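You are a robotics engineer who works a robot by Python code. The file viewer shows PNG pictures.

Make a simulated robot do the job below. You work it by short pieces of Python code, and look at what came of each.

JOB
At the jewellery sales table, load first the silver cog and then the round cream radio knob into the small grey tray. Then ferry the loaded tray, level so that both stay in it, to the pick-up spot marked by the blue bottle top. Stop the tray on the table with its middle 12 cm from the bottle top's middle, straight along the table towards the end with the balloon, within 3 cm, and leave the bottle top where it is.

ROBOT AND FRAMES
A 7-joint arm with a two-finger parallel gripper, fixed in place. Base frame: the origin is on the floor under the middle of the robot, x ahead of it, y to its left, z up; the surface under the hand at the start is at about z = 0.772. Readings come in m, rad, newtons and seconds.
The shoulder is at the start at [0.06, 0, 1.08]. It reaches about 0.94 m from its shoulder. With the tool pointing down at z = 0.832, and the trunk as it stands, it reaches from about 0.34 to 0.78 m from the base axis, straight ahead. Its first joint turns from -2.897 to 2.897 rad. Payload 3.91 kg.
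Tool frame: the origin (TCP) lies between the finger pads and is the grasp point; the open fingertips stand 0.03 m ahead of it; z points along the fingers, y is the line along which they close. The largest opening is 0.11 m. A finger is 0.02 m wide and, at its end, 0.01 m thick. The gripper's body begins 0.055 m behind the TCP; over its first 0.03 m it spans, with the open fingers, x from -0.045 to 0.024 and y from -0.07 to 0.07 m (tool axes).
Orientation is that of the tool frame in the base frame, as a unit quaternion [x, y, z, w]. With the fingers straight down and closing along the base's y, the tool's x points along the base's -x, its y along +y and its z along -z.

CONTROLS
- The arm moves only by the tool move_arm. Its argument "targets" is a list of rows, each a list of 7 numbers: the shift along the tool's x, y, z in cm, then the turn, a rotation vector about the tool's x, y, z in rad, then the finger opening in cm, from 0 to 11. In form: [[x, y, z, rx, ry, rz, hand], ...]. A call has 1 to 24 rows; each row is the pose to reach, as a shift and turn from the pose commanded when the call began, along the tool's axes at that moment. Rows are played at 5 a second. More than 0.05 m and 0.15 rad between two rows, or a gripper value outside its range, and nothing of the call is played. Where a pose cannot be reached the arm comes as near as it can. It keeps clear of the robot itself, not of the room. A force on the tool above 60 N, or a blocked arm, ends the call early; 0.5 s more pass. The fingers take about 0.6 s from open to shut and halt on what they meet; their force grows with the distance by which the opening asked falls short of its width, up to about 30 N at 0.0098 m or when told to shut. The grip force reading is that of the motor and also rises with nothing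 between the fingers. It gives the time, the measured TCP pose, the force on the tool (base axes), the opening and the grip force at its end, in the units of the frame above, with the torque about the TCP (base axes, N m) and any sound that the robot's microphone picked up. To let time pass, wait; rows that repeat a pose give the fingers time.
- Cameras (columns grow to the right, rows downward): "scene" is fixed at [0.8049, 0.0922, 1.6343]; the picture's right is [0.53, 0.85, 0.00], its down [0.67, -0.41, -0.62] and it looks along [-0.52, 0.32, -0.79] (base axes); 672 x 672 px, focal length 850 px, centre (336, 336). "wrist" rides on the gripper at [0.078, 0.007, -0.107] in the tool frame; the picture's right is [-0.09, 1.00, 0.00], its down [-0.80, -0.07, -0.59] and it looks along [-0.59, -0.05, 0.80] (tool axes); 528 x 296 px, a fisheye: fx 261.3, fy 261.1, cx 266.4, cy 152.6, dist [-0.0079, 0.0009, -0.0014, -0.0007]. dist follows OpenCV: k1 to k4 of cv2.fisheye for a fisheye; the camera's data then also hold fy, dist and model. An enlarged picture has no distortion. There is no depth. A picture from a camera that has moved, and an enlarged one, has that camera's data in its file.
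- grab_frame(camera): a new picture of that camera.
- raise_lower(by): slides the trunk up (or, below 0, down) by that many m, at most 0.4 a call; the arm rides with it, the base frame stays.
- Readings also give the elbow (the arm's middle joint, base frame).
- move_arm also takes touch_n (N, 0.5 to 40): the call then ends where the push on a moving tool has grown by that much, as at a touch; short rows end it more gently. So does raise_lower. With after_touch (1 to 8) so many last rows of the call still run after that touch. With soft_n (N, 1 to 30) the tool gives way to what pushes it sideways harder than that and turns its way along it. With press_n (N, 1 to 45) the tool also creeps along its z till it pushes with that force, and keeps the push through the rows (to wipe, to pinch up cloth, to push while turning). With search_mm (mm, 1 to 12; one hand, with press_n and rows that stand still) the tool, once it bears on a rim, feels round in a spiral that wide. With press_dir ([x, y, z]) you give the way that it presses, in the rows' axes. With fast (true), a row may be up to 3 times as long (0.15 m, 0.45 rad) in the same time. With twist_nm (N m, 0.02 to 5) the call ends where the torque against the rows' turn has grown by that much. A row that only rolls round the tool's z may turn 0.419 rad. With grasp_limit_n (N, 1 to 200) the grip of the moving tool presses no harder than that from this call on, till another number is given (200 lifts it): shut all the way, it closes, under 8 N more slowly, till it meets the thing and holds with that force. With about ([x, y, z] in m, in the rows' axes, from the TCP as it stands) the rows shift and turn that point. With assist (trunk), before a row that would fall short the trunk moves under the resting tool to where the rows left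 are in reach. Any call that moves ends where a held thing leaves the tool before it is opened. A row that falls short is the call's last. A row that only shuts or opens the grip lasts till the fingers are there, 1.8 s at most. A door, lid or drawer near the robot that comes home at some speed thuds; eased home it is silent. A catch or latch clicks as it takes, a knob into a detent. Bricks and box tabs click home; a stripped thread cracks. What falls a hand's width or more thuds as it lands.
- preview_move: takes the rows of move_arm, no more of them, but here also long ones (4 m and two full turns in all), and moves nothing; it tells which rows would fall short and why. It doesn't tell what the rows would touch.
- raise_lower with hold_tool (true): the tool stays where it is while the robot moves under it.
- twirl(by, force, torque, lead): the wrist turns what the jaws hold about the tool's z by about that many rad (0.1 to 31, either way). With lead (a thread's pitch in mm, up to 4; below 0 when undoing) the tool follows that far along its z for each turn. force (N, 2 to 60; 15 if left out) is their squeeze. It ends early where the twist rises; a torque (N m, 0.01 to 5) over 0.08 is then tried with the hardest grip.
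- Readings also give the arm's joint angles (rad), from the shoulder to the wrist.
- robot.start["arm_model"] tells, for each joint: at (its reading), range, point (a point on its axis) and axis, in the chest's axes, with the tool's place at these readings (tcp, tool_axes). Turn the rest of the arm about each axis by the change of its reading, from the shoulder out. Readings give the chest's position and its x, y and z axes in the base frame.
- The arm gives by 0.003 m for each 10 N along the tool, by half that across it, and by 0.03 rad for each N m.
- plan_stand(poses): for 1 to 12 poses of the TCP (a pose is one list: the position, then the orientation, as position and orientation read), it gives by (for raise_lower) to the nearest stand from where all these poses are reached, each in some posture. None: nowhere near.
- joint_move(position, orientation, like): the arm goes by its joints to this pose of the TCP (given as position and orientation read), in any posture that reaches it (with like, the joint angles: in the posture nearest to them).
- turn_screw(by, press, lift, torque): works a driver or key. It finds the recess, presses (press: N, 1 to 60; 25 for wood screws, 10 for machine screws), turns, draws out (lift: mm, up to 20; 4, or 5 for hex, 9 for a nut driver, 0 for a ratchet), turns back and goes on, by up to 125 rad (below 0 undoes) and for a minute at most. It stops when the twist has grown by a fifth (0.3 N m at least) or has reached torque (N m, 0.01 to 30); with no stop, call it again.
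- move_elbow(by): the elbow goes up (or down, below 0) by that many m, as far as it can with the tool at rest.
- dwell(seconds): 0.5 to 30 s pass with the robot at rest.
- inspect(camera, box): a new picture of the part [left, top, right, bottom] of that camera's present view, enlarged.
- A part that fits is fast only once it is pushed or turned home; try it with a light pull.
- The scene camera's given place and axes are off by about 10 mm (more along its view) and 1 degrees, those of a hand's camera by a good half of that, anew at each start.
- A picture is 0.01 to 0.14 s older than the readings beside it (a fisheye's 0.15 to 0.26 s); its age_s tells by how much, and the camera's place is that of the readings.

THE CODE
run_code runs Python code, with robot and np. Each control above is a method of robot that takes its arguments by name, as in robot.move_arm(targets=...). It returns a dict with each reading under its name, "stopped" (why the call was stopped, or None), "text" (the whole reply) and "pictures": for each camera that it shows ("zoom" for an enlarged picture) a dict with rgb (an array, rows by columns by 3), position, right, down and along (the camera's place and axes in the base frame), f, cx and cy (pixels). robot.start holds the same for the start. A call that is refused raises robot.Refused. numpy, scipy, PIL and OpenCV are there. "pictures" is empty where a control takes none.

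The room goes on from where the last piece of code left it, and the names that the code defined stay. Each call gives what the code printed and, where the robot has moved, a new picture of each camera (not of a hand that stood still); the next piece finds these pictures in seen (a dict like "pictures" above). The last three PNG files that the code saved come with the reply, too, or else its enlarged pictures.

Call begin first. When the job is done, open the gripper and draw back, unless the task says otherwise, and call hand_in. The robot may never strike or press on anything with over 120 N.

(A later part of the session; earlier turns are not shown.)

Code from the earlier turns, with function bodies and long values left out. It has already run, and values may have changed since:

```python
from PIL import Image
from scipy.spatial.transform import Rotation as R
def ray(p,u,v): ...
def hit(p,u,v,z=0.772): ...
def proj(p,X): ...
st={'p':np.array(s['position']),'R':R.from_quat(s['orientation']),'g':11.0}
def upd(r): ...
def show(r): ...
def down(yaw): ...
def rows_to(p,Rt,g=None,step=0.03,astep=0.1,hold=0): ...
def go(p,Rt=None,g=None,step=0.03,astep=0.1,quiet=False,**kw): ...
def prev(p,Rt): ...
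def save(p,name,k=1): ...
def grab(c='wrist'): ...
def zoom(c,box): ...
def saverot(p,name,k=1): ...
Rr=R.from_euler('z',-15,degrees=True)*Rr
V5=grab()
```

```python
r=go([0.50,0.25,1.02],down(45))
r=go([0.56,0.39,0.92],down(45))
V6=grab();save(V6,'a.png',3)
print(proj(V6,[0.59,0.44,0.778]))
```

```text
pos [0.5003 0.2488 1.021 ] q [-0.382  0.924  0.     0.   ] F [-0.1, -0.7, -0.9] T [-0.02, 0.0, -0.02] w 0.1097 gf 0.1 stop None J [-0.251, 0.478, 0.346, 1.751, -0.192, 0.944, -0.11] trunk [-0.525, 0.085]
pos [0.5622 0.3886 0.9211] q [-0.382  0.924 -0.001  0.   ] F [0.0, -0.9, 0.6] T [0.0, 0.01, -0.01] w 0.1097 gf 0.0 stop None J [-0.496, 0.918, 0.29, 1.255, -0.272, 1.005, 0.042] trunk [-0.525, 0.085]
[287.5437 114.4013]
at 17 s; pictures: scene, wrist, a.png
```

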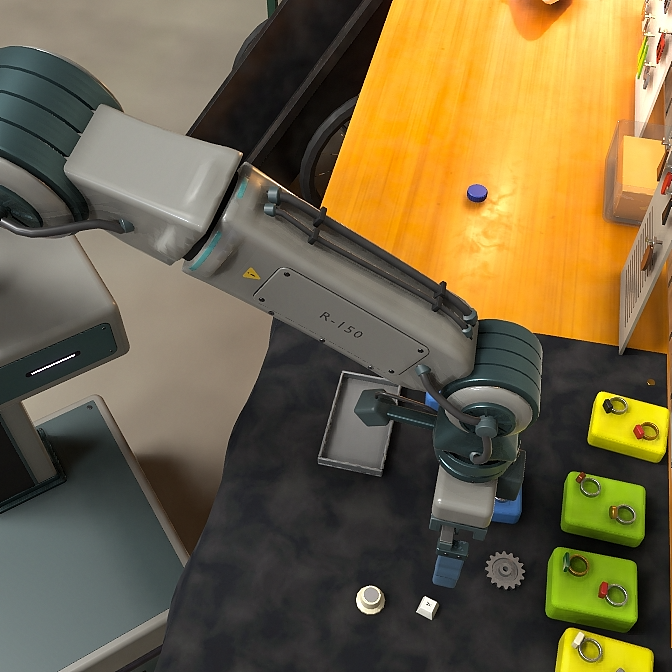

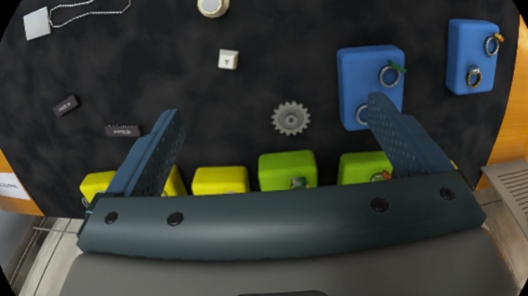

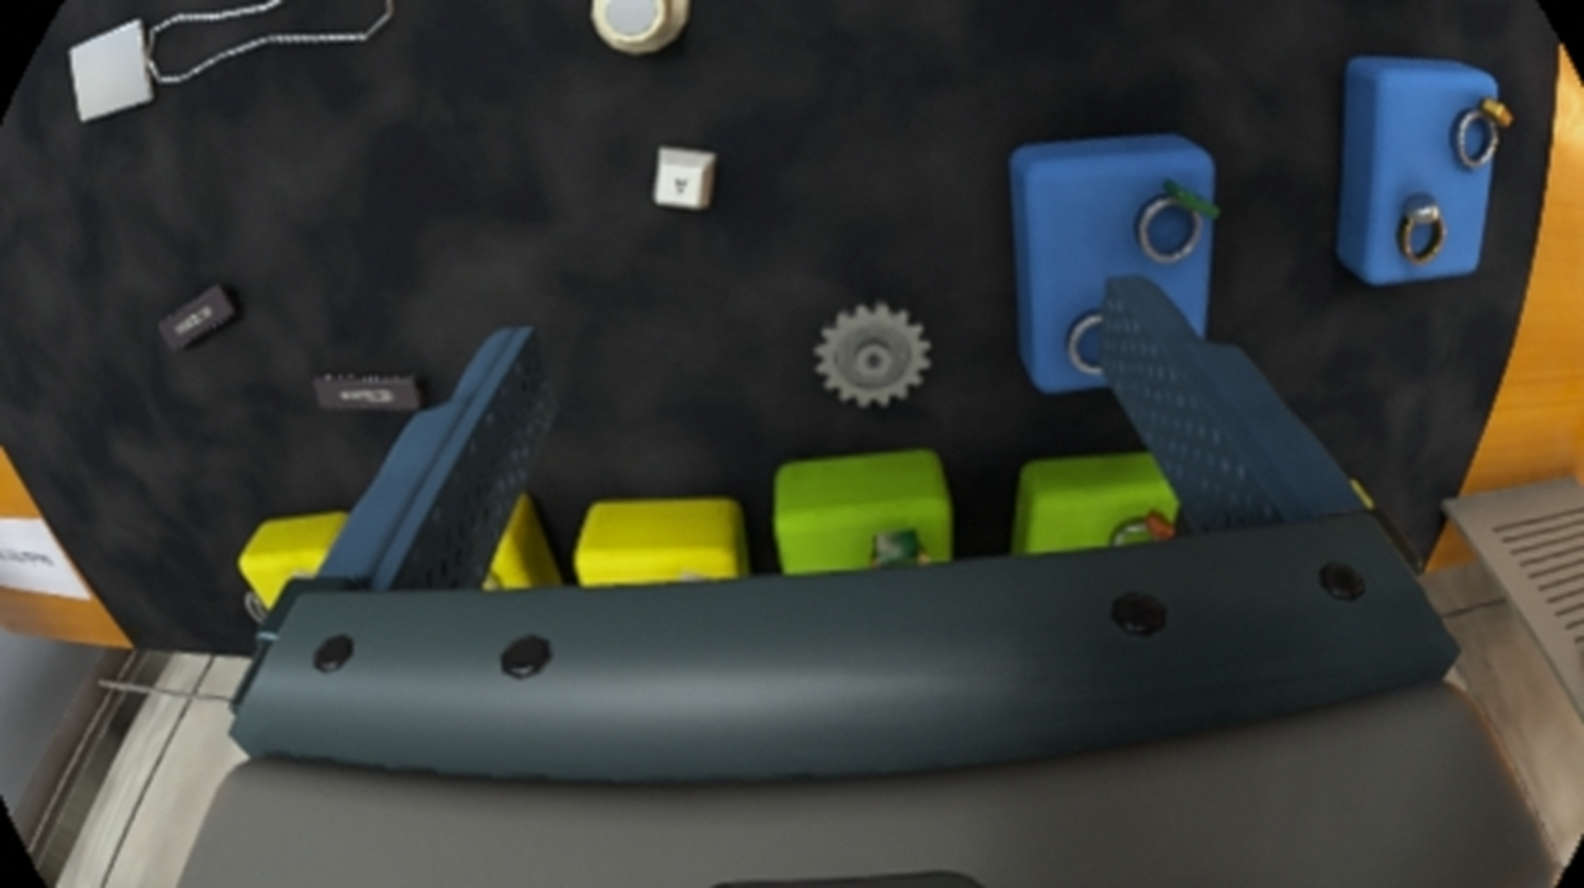

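```python
obs=[]
def look(X,half=30,tag=''):
    p=grab(); u,v=proj(p,X)
    box=[max(0,u-half),max(0,v-half),min(528,u+half),min(296,v+half)]
    z=zoom('wrist',box); z['tcp']=np.array(st['last']['position']); z['q']=np.array(st['last']['orientation']); z['tag']=tag; z['full']=p
    obs.append(z); return z
def sheet(zs,name,cols=3):
    from PIL import ImageDraw
    w=max(z['rgb'].shape[1] for z in zs);h=max(z['rgb'].shape[0] for z in zs)
    rws=(len(zs)+cols-1)//cols
    im=Image.new('RGB',(w*min(cols,len(zs)),h*rws))
    for i,z in enumerate(zs): im.paste(Image.fromarray(z['rgb']),((i%cols)*w,(i//cols)*h))
    im.save(name); print('cell',w,h)
cog=hit(V6,290.7,118,0.778);print(cog)
zs=[look(cog,tag='cog')]
for p,y in [((cog[0],cog[1],0.90),0),((cog[0],cog[1],0.90),95),((cog[0]-0.03,cog[1]+0.05,0.90),45),((cog[0]+0.02,cog[1]-0.07,0.90),45),((cog[0],cog[1],0.86),45)]:
    go(p,down(y)); zs.append(look(cog,tag='cog'))
sheet(zs,'a.png')
for z in zs: print(z['rgb'].shape,z['f'],z['cx'],z['cy'])
```

```text
[0.5911 0.4456 0.778 ]
pos [0.5918 0.4459 0.9003] q [ 0.003  1.    -0.002 -0.003] F [0.0, 0.1, -0.6] T [0.02, -0.03, 0.01] w 0.1097 gf 0.1 stop None J [-0.651, 1.122, 0.115, 0.864, -0.112, 1.168, 0.752] trunk [-0.525, 0.085]
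pos [0.5919 0.4455 0.9003] q [ 0.738 -0.674  0.     0.001] F [-0.2, 0.3, -0.6] T [-0.03, 0.0, 0.0] w 0.1097 gf 0.0 stop None J [-0.538, 1.147, 0.403, 0.869, -0.396, 1.19, -0.796] trunk [-0.525, 0.085]
pos [0.5615 0.4962 0.9018] q [-0.381  0.925  0.001  0.001] F [0.0, 0.1, -0.1] T [0.01, 0.01, -0.02] w 0.1097 gf 0.0 stop None J [-0.693, 1.178, 0.244, 0.763, -0.239, 1.218, 0.091] trunk [-0.525, 0.085]
pos [0.6122 0.3767 0.9006] q [-0.382  0.924  0.001  0.   ] F [1.1, 0.2, -0.6] T [0.0, 0.0, -0.02] w 0.1097 gf 0.0 stop None J [-0.48, 1.037, 0.243, 1.059, -0.236, 1.068, -0.063] trunk [-0.525, 0.085]
pos [0.5932 0.4476 0.8603] q [-0.382  0.924  0.     0.   ] F [-0.2, -0.5, -1.0] T [0.0, -0.06, -0.02] w 0.1097 gf 0.1 stop None J [-0.607, 1.194, 0.23, 0.852, -0.239, 1.117, 0.017] trunk [-0.525, 0.085]
cell 528 528
(528, 528, 3) 1969.7 78.8 541.6
(528, 528, 3) 1969.7 258.9 912.7
(528, 528, 3) 1969.7 258.9 895.9
(528, 528, 3) 1842.3 758.1 966.2
(528, 528, 3) 1969.7 -281.0 698.1
(528, 528, 3) 1969.7 266.8 795.3
at 28 s; pictures: scene, wrist, a.png
```

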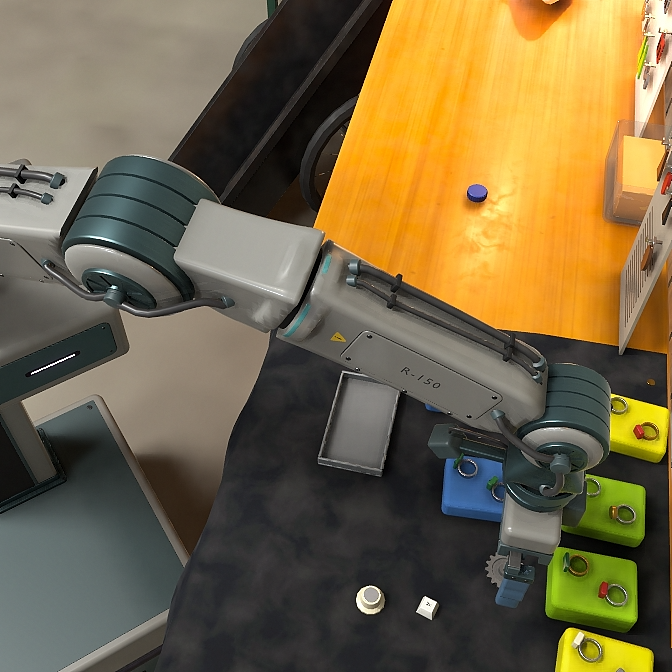

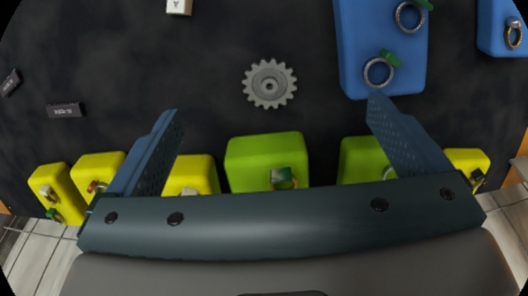

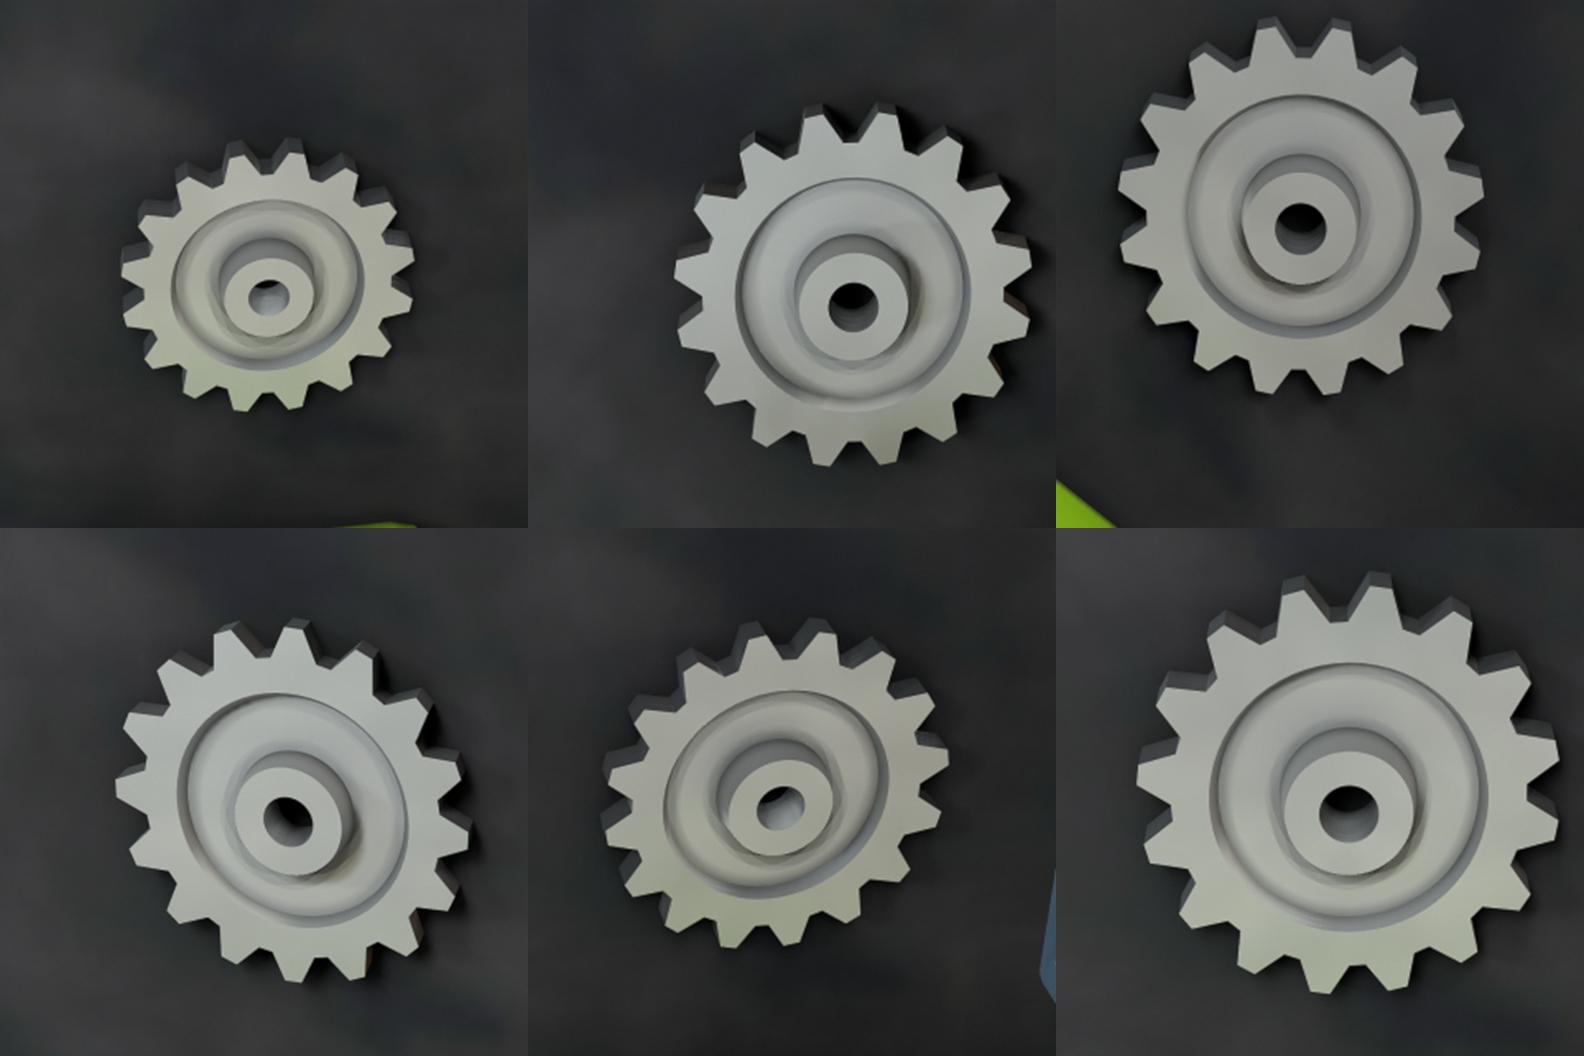

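```python
from scipy.optimize import least_squares
meas=[(zs[i],'cog',uv) for i,uv in enumerate([(269,297.5),(325.5,307),(244.5,229),(288.5,294),(252.5,280),(293,286)])]
def corr(p,c,q=None):
    Rc=np.array([p['right'],p['down'],p['along']]).T
    o=dict(p); Rn=Rc@R.from_rotvec(c[3:6]).as_matrix()
    o['position']=np.array(p['position'])+Rc@c[:3]; o['right'],o['down'],o['along']=Rn.T
    return o
def bundle(meas,init):
    names=list(init)
    def f(x):
        c=x[:6]; res=[]
        for z,n,uv in meas:
            X=x[6+3*names.index(n):9+3*names.index(n)]
            zc=corr(z,c); d=np.linalg.norm(X-zc['position'])
            res+=list((proj(zc,X)-uv)/z['f']*d/0.0005)
        return np.array(res+list(c[:3]/0.004)+list(c[3:]/0.008))
    x0=np.concatenate([np.zeros(6)]+[init[n] for n in names])
    o=least_squares(f,x0); cov=np.linalg.inv(o.jac.T@o.jac); sd=np.sqrt(np.diag(cov))
    print('c',o.x[:6],sd[:6]); print('res',o.fun.round(1))
    out={}
    for i,n in enumerate(names): out[n]=o.x[6+3*i:9+3*i]; print(n,out[n],sd[6+3*i:9+3*i])
    return o.x[:6],out
C,P=bundle(meas,{'cog':cog})
w=corr(obs[-1]['full'],C); Rt=R.from_quat(obs[-1]['q']);t=obs[-1]['tcp']
for x in(-.01,.01):
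  for y in(-.055,.055): print(x,y,proj(w,t+Rt.apply([x,y,.03]))*3,proj(obs[-1]['full'],t+Rt.apply([x,y,.03]))*3)
zc=corr(zs[5],C)
for uv in [(81,252),(503,230),(322,58),(266,464)]: print(hit(zc,*uv,P['cog'][2]-0.004))
```

```text
c [-0.0085  0.0056  0.0046  0.0059  0.0088  0.0067] [0.0014 0.0026 0.0033 0.0055 0.0052 0.0043]
res [-0.7 -3.4  0.3 -0.4  0.5  0.3  0.3  1.2  1.9  2.8 -2.7 -0.6 -2.1  1.4
  1.1  0.7  1.1  0.8]
cog [0.5997 0.4459 0.7774] [0.0004 0.0004 0.0042]
-0.01 -0.055 [576.6207 407.1323] [552.3007 428.77  ]
-0.01 0.055 [1100.7187  365.7572] [1064.4449  390.7906]
0.01 -0.055 [553.468  322.4596] [528.0237 348.6543]
0.01 0.055 [1110.5311  278.16  ] [1072.8631  305.4752]
[0.6111 0.4295 0.7734]
[0.5824 0.4606 0.7734]
[0.5812 0.4358 0.7734]
[0.6173 0.4589 0.7734]
at 28 s; pictures: none, as the robot has not moved
```

```python
tips=[((0.01,-0.05485,0.03),(533/3,327/3)),((-0.01,-0.05485,0.03),(557/3,405/3)),((0.01,0.05485,0.03),(1107/3,278/3)),((-0.01,0.05485,0.03),(1099/3,362/3))]
def bundle(meas,init,zprior={}):
    names=list(init); zt=obs[5]; Rt=R.from_quat(zt['q'])
    def f(x):
        c=x[:6]; res=[]
        for z,n,uv in meas:
            X=x[6+3*names.index(n):9+3*names.index(n)]
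            zc=corr(z,c); d=np.linalg.norm(X-zc['position'])
            res+=list((proj(zc,X)-uv)/z['f']*d/0.001)
        w=corr(zt['full'],c)
        for X,uv in tips: res+=list((proj(w,zt['tcp']+Rt.apply(X))-(np.array(uv)-0.33))/261*0.16/0.001)
        return np.array(res+list(c[:3]/0.005)+list(c[3:]/0.009))
    x0=np.concatenate([np.zeros(6)]+[init[n] for n in names])
    o=least_squares(f,x0); cov=np.linalg.inv(o.jac.T@o.jac); sd=np.sqrt(np.diag(cov))
    print('c',o.x[:6],sd[:6]); print('res',o.fun.round(1))
    out={}
    for i,n in enumerate(names): out[n]=o.x[6+3*i:9+3*i]; print(n,out[n],sd[6+3*i:9+3*i])
    return o.x[:6],out
C,P=bundle(meas,{'cog':cog})
for z,n,uv in meas: print(hit(corr(z,C),*uv,P['cog'][2]), z['tcp'])
r=robot.dwell(seconds=1); show(r); st['last']=r
z=look(cog); save(z,'a.png'); print(z['cx'],z['cy'],proj(corr(z,C),P['cog']))
```

```text
c [-0.004   0.0052  0.0079  0.007  -0.0031  0.0017] [0.0013 0.0012 0.0013 0.0069 0.0065 0.0051]
res [ 0.1 -1.5  0.1 -1.4 -1.   0.6 -0.4  0.2  1.5  1.6 -2.1 -0.5  1.1 -0.8
  1.2  0.8 -0.1  0.  -0.4  1.3 -0.8  1.   1.6  0.8 -0.3  0.2]
cog [0.5994 0.4472 0.776 ] [0.0007 0.0007 0.0021]
[0.6007 0.4483 0.776 ] [0.5622 0.3886 0.9211]
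[0.6008 0.447  0.776 ] [0.5918 0.4459 0.9003]
[0.5985 0.4467 0.776 ] [0.5919 0.4455 0.9003]
[0.599  0.4474 0.776 ] [0.5615 0.4962 0.9018]
[0.5993 0.4449 0.776 ] [0.6122 0.3767 0.9006]
[0.5985 0.4491 0.776 ] [0.5932 0.4476 0.8603]
pos [0.5935 0.4472 0.8606] q [-0.381  0.925 -0.001  0.001] F [0.6, 0.8, 0.2] T [-0.02, -0.01, 0.02] w 0.1097 gf 0.0 stop None J [-0.606, 1.192, 0.23, 0.855, -0.239, 1.114, 0.016] trunk [-0.525, 0.085]
258.9 803.7 [268.3899 287.6671]
at 29 s; pictures: scene, wrist, a.png
```

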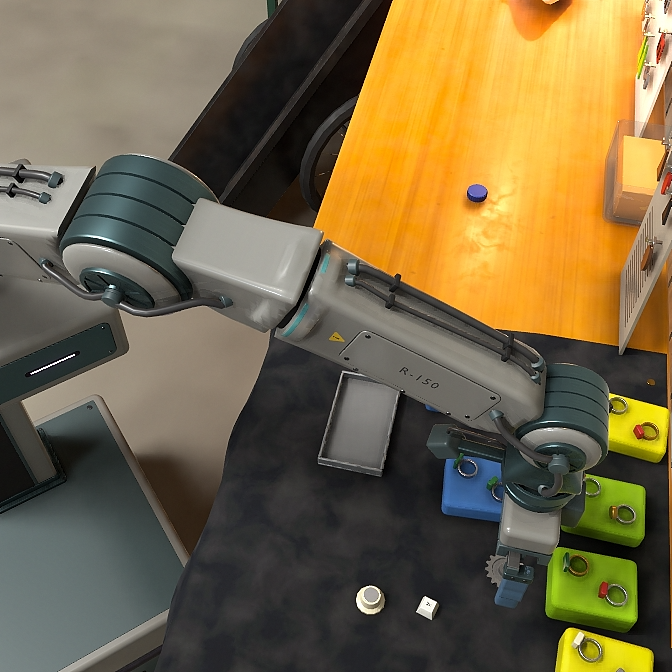

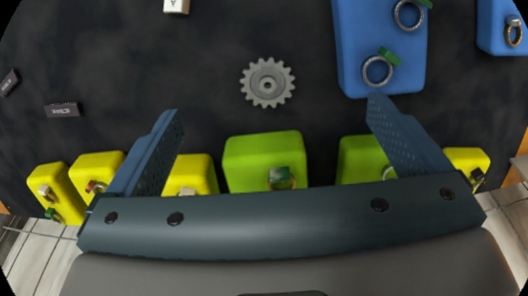

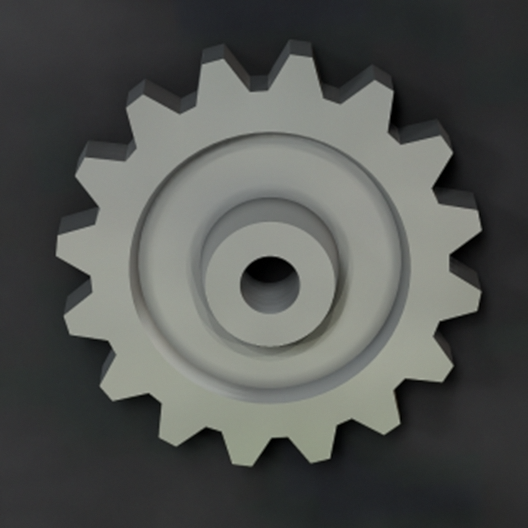

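```python
meas.append((z,'cog',(270,285)))
zc=corr(z,C); cog=hit(zc,270,285,0.779); print(cog)
w=corr(z['full'],C); Rt=down(45)
for uv in [(340,88),(336,10),(350,98),(300,131),(228,138)]: print(uv,Rt.inv().apply(hit(w,*uv,0.772)-cog),Rt.inv().apply(hit(w,*uv,0.795)-cog))
r=go([cog[0],cog[1],0.835],down(45),g=6.2,step=0.01)
r=robot.dwell(seconds=0.6); st['last']=r; show(r)
save(grab(),'a.png',3)
```

```text
[0.5982 0.4464 0.779 ]
(340, 88) [-0.0089  0.0572  0.007 ] [ 0.0009  0.051  -0.016 ]
(336, 10) [0.0537 0.0539 0.007 ] [ 0.0559  0.0481 -0.016 ]
(350, 98) [-0.0182  0.0661  0.007 ] [-0.0073  0.0589 -0.016 ]
(300, 131) [-0.0469  0.0235  0.007 ] [-0.0326  0.0214 -0.016 ]
(228, 138) [-0.0481 -0.0395  0.007 ] [-0.0337 -0.034  -0.016 ]
pos [0.5995 0.4463 0.8362] q [-0.381  0.925 -0.001  0.   ] F [0.7, 0.7, 0.0] T [0.0, 0.01, 0.02] w 0.0627 gf 0.0 stop None J [-0.606, 1.248, 0.227, 0.806, -0.241, 1.107, 0.005] trunk [-0.525, 0.085]
pos [0.5995 0.4464 0.8363] q [-0.381  0.925 -0.001  0.   ] F [0.2, -0.3, 0.1] T [0.03, 0.03, 0.04] w 0.0627 gf 0.1 stop None J [-0.606, 1.248, 0.227, 0.806, -0.241, 1.107, 0.005] trunk [-0.525, 0.085]
at 30 s; pictures: scene, wrist, a.png
```

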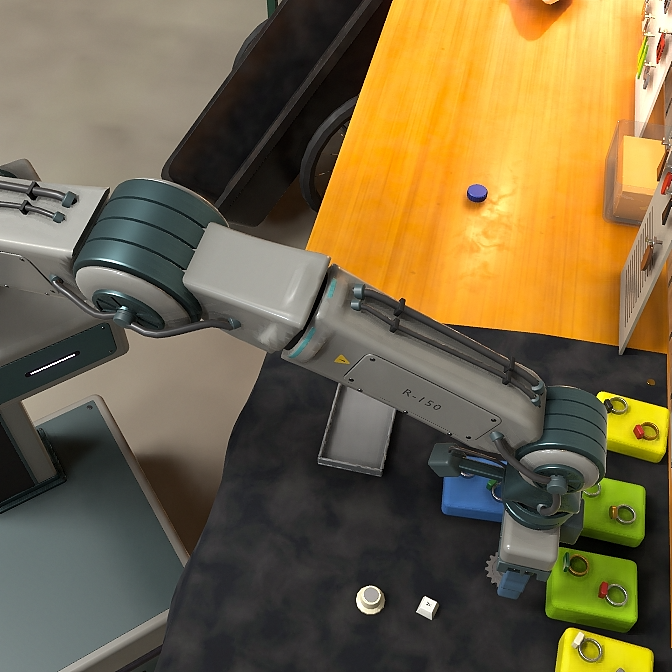

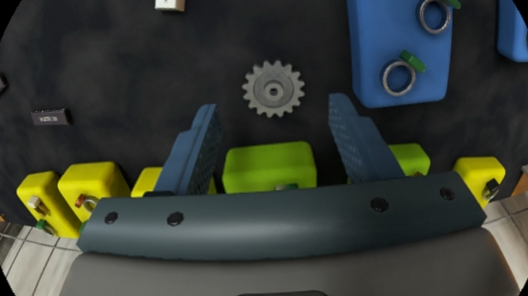

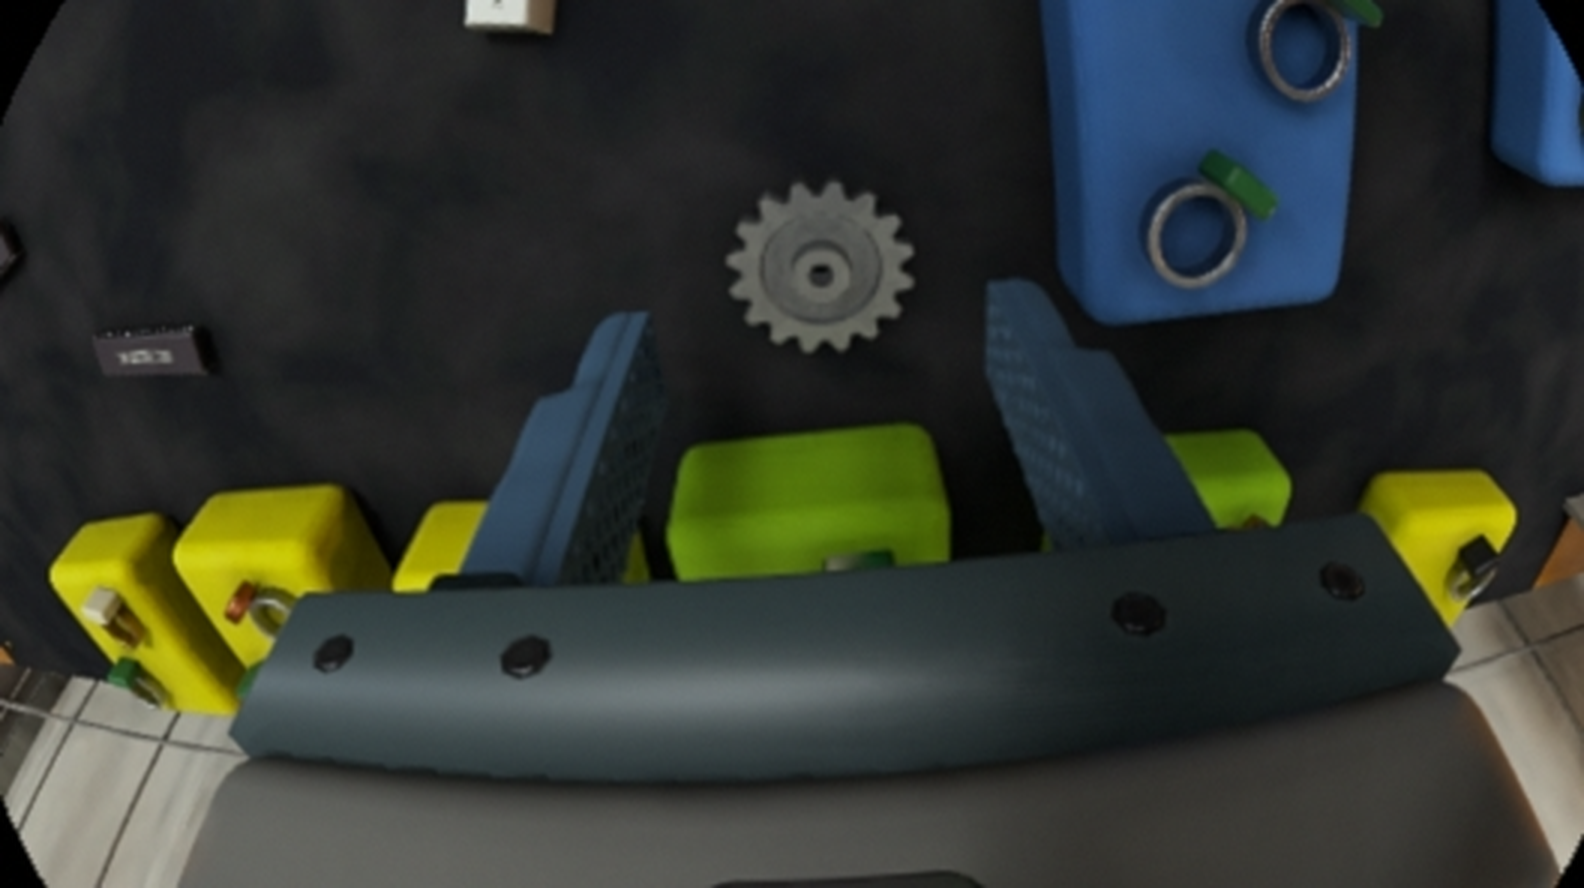

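```python
z=look(cog,half=40); save(z,'b.png'); zc5=z; print(proj(corr(z,C),cog))
r=go([cog[0]-0.0005,cog[1],0.812],down(45),g=5.8,step=0.01)
r=go([cog[0]-0.0005,cog[1],0.794],down(45),step=0.002,touch_n=3)
print(r['text'])
save(grab(),'a.png',3)
```

```text
[310.7154 228.3977]
pos [0.5986 0.4452 0.8144] q [-0.381  0.925 -0.001  0.   ] F [0.3, -1.0, 0.7] T [-0.01, -0.01, -0.02] w 0.0576 gf 0.1 stop None J [-0.607, 1.281, 0.222, 0.805, -0.243, 1.075, 0.007] trunk [-0.525, 0.085]
!! clock: 33.6
position: [0.5995, 0.4454, 0.8014]
orientation: [-0.381, 0.925, -0.001, 0.0]
force: [-0.4, -0.9, 1.2]
torque: [0.0, 0.04, -0.04]
grip_width: 0.0576
grasp_force: 0.0
joint angles: [-0.609, 1.306, 0.22, 0.789, -0.243, 1.066, 0.005]
elbow: [0.3637, 0.2213, 1.1436]
joints allow a turn about the tool's z of: [3.316, -3.142]
trunk travel left (down, up): [-0.525, 0.085]
chest position: [-0.0009, 0.0004, 1.0802]
chest axes: [[1.0, 0.0, 0.0], [0.0, 1.0, -0.0002], [0.0, 0.0002, 1.0]]
stopped in row 9: the force on the tool changed by as much as was asked; the commanded pose now lies on the row's line, as far along as the tool got
pos [0.5995 0.4454 0.8014] q [-0.381  0.925 -0.001  0.   ] F [-0.4, -0.9, 1.2] T [0.0, 0.04, -0.04] w 0.0576 gf 0.0 stop stopped in row 9: the force on the tool changed by as much as was asked; the commanded pose now lies on the row's line, as far along as the tool got J [-0.609, 1.306, 0.22, 0.789, -0.243, 1.066, 0.005] trunk [-0.525, 0.085]
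clock: 33.6
position: [0.5995, 0.4454, 0.8014]
orientation: [-0.381, 0.925, -0.001, 0.0]
force: [-0.4, -0.9, 1.2]
torque: [0.0, 0.04, -0.04]
grip_width: 0.0576
grasp_force: 0.0
joint angles: [-0.609, 1.306, 0.22, 0.789, -0.243, 1.066, 0.005]
elbow: [0.3637, 0.2213, 1.1436]
joints allow a turn about the tool's z of: [3.316, -3.142]
trunk travel left (down, up): [-0.525, 0.085]
chest position: [-0.0009, 0.0004, 1.0802]
chest axes: [[1.0, 0.0, 0.0], [0.0, 1.0, -0.0002], [0.0, 0.0002, 1.0]]
stopped in row 9: the force on the tool changed by as much as was asked; the commanded pose now lies on the row's line, as far along as the tool got
at 34 s; pictures: scene, wrist, b.png, a.png
```

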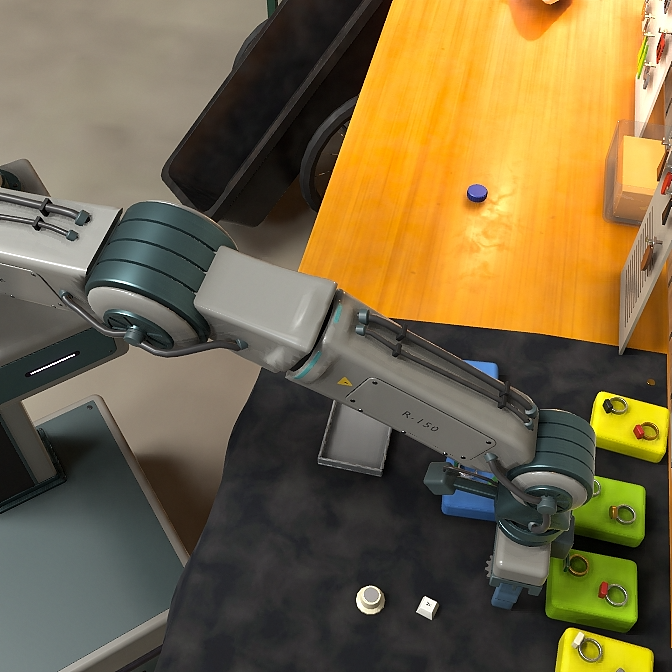

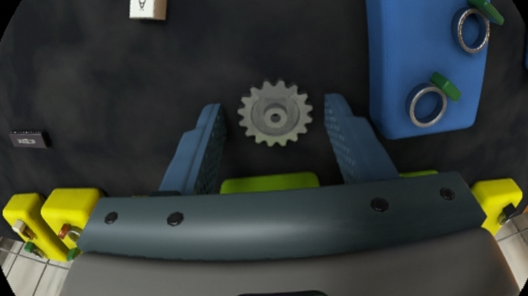

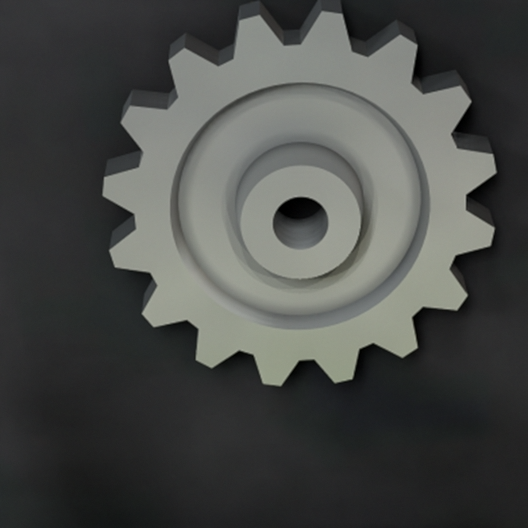

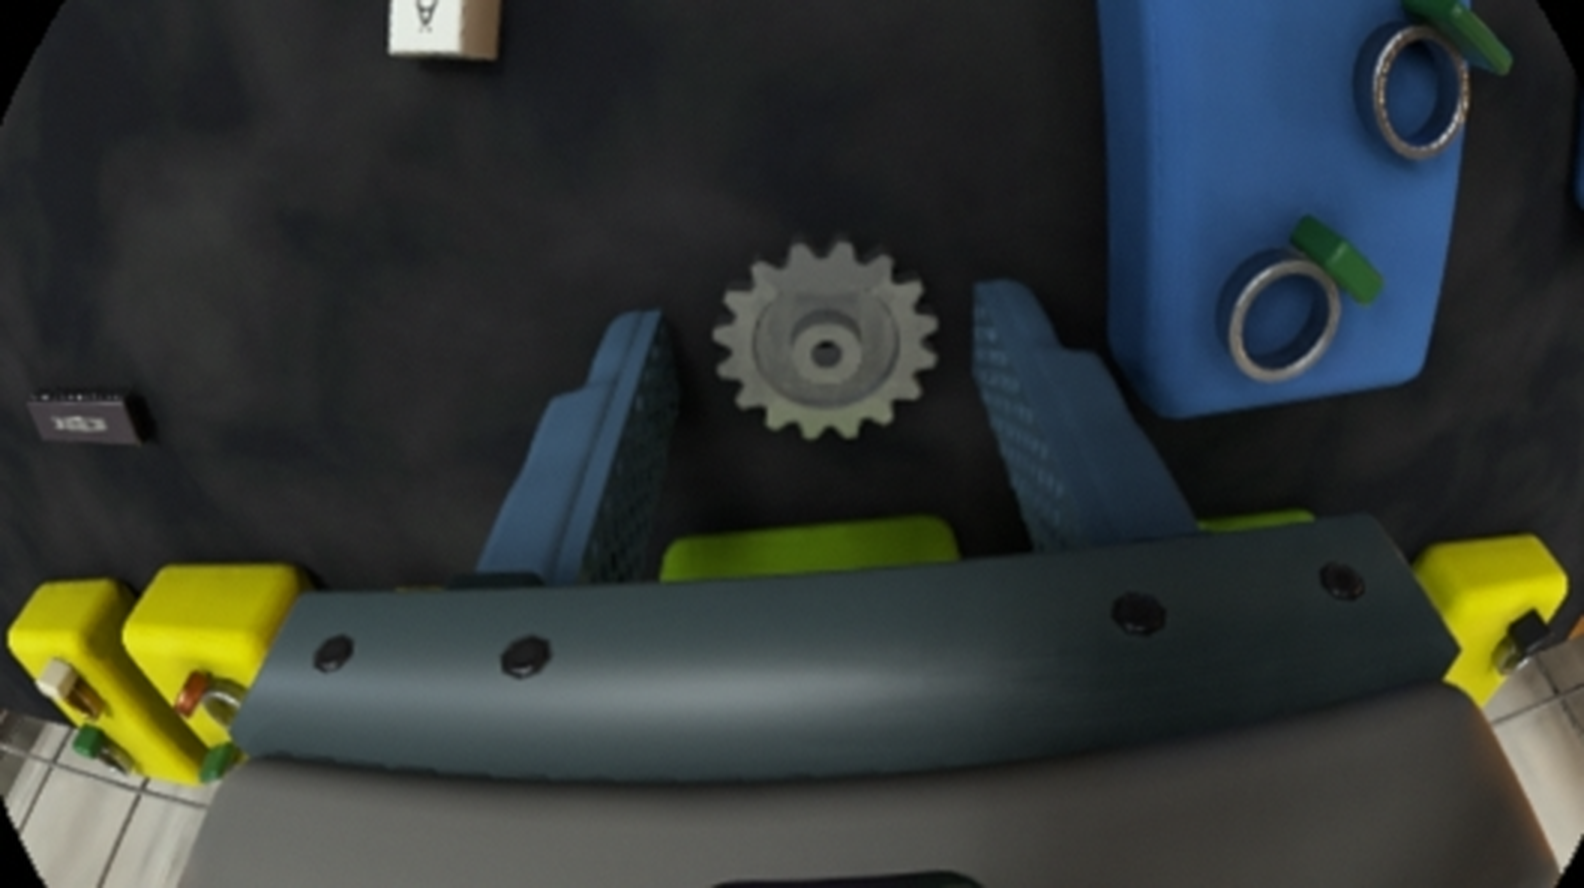

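```python
ZT=0.8014
r=robot.move_arm(targets=[[0,0,-0.08,0,0,0,5.8]]); show(r)
r=robot.move_arm(targets=[[0,0,0,0,0,0,0.0]]*3,grasp_limit_n=15); show(r); upd(r); st['g']=0.0
r=go(st['p']+[0,0,0.02],down(45),step=0.005)
r=go(st['p']+[0,0,0.05],down(45),step=0.015)
r=robot.dwell(seconds=0.6); st['last']=r; show(r)
save(grab(),'a.png',3)
```

```text
pos [0.5982 0.4455 0.8033] q [-0.381  0.925 -0.001  0.   ] F [-0.1, 0.3, 0.2] T [0.0, 0.0, 0.0] w 0.0576 gf 0.0 stop None J [-0.609, 1.304, 0.22, 0.789, -0.243, 1.068, 0.005] trunk [-0.525, 0.085]
pos [0.5986 0.4453 0.8037] q [-0.381  0.925  0.    -0.002] F [0.4, -0.2, 1.0] T [-0.01, 0.04, 0.01] w 0.0407 gf 15.0 stop None J [-0.609, 1.306, 0.22, 0.784, -0.243, 1.072, 0.003] trunk [-0.525, 0.085]
pos [0.5986 0.4455 0.8226] q [-0.385  0.923  0.     0.   ] F [-0.4, 0.1, -0.4] T [0.01, 0.03, -0.02] w 0.0407 gf 14.7 stop None J [-0.606, 1.269, 0.223, 0.806, -0.241, 1.087, -0.003] trunk [-0.525, 0.085]
pos [0.5997 0.4459 0.8724] q [-0.385  0.923  0.     0.   ] F [0.7, 0.5, -0.3] T [0.01, -0.03, 0.02] w 0.0407 gf 14.4 stop None J [-0.602, 1.19, 0.229, 0.819, -0.232, 1.152, -0.007] trunk [-0.525, 0.085]
pos [0.5998 0.4459 0.8722] q [-0.385  0.923  0.     0.   ] F [0.4, -0.2, 0.3] T [0.02, 0.0, 0.02] w 0.0407 gf 14.4 stop None J [-0.602, 1.19, 0.229, 0.819, -0.232, 1.152, -0.007] trunk [-0.525, 0.085]
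at 39 s; pictures: scene, wrist, a.png
```

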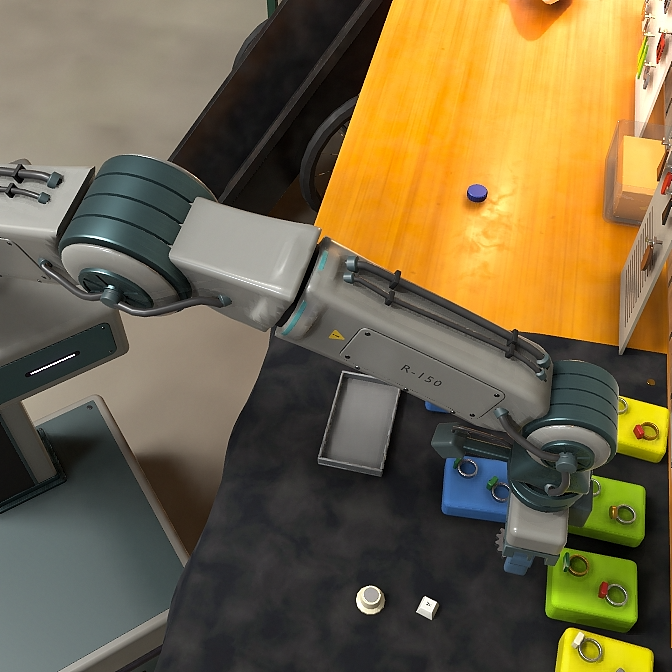

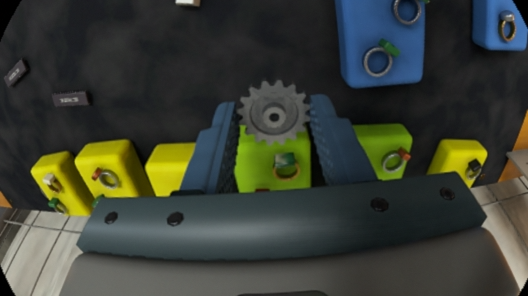

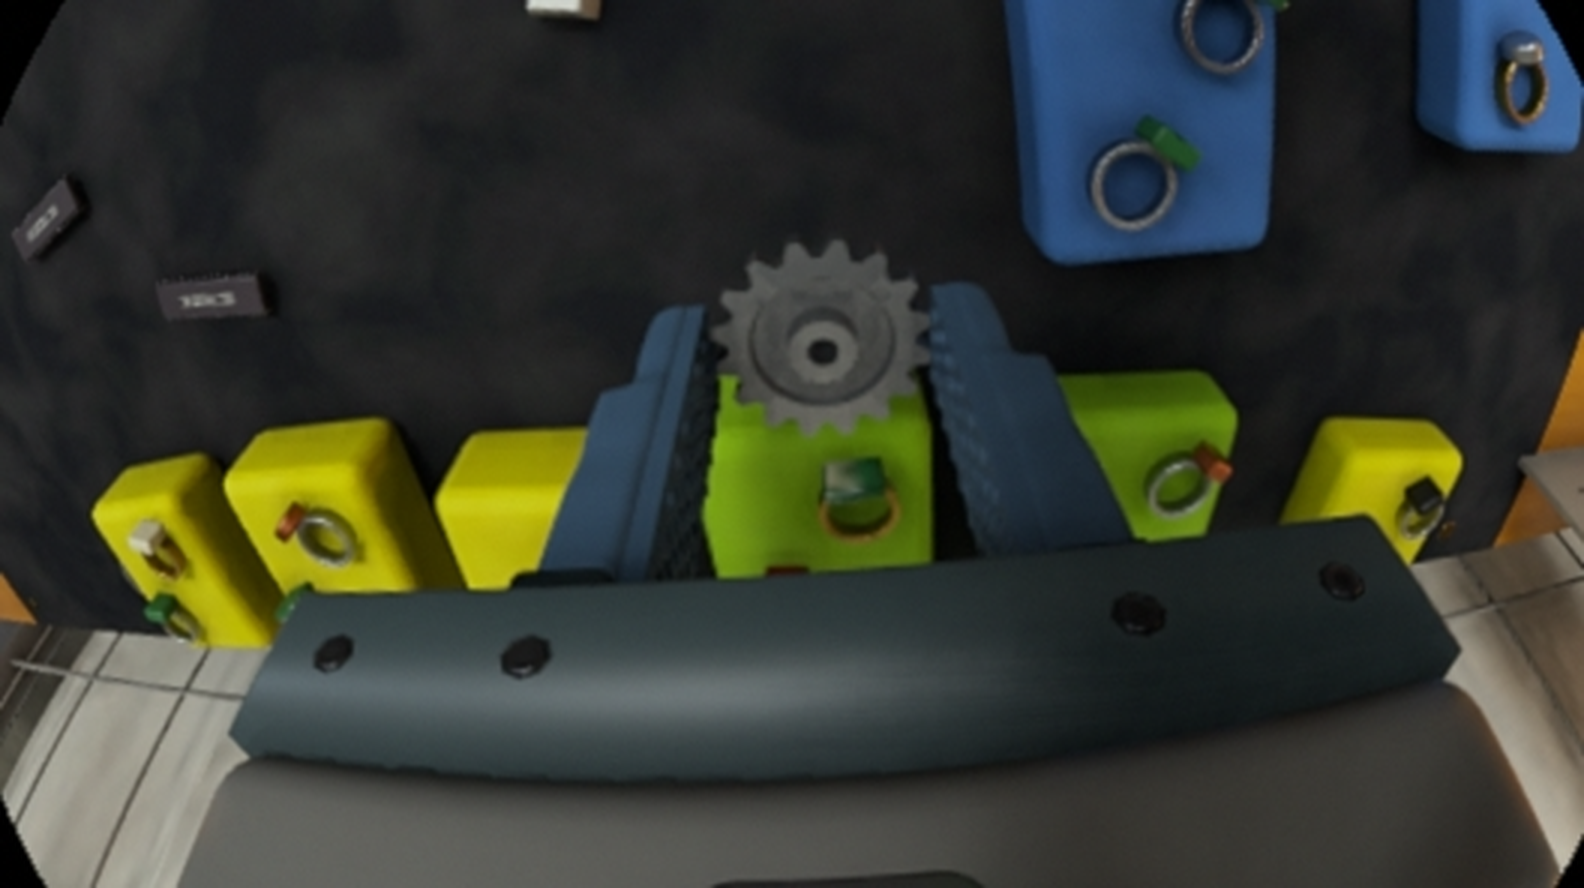

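```python
def rest(t=0.6):
    r=robot.dwell(seconds=t); st['last']=r; return r
r=go([0.598,0.446,0.90],down(45),step=0.015)
r=go([0.39,0.44,0.90],down(45),step=0.02); rest()
tray=np.array([0.366,0.416,0.785])
T1=look(tray,half=100); save(T1,'a.png',2); save(T1['full'],'b.png',3)
```

```text
pos [0.5992 0.4463 0.8994] q [-0.385  0.923  0.     0.   ] F [-0.2, 0.6, 0.2] T [0.03, 0.04, 0.0] w 0.0407 gf 14.5 stop None J [-0.604, 1.154, 0.23, 0.817, -0.227, 1.189, -0.007] trunk [-0.525, 0.085]
!! clock: 42.9
position: [0.3984, 0.4397, 0.8984]
orientation: [-0.385, 0.923, -0.001, 0.003]
force: [-0.4, -0.3, -1.0]
torque: [0.05, -0.02, 0.01]
grip_width: 0.0206
grasp_force: 0.0
joint angles: [-0.763, 0.759, 0.218, 1.637, -0.223, 0.764, 0.293]
elbow: [0.2612, 0.206, 1.3292]
joints allow a turn about the tool's z of: [3.665, -3.84]
trunk travel left (down, up): [-0.525, 0.085]
chest position: [-0.001, 0.0004, 1.0802]
chest axes: [[1.0, -0.0001, 0.0002], [0.0001, 1.0, -0.0002], [-0.0002, 0.0002, 1.0]]
stopped in row 11: the held thing left the tool; the commanded pose is now the measured one
pos [0.3984 0.4397 0.8984] q [-0.385  0.923 -0.001  0.003] F [-0.4, -0.3, -1.0] T [0.05, -0.02, 0.01] w 0.0206 gf 0.0 stop stopped in row 11: the held thing left the tool; the commanded pose is now the measured one J [-0.763, 0.759, 0.218, 1.637, -0.223, 0.764, 0.293] trunk [-0.525, 0.085]
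at 44 s; pictures: scene, wrist, a.png, b.png
```

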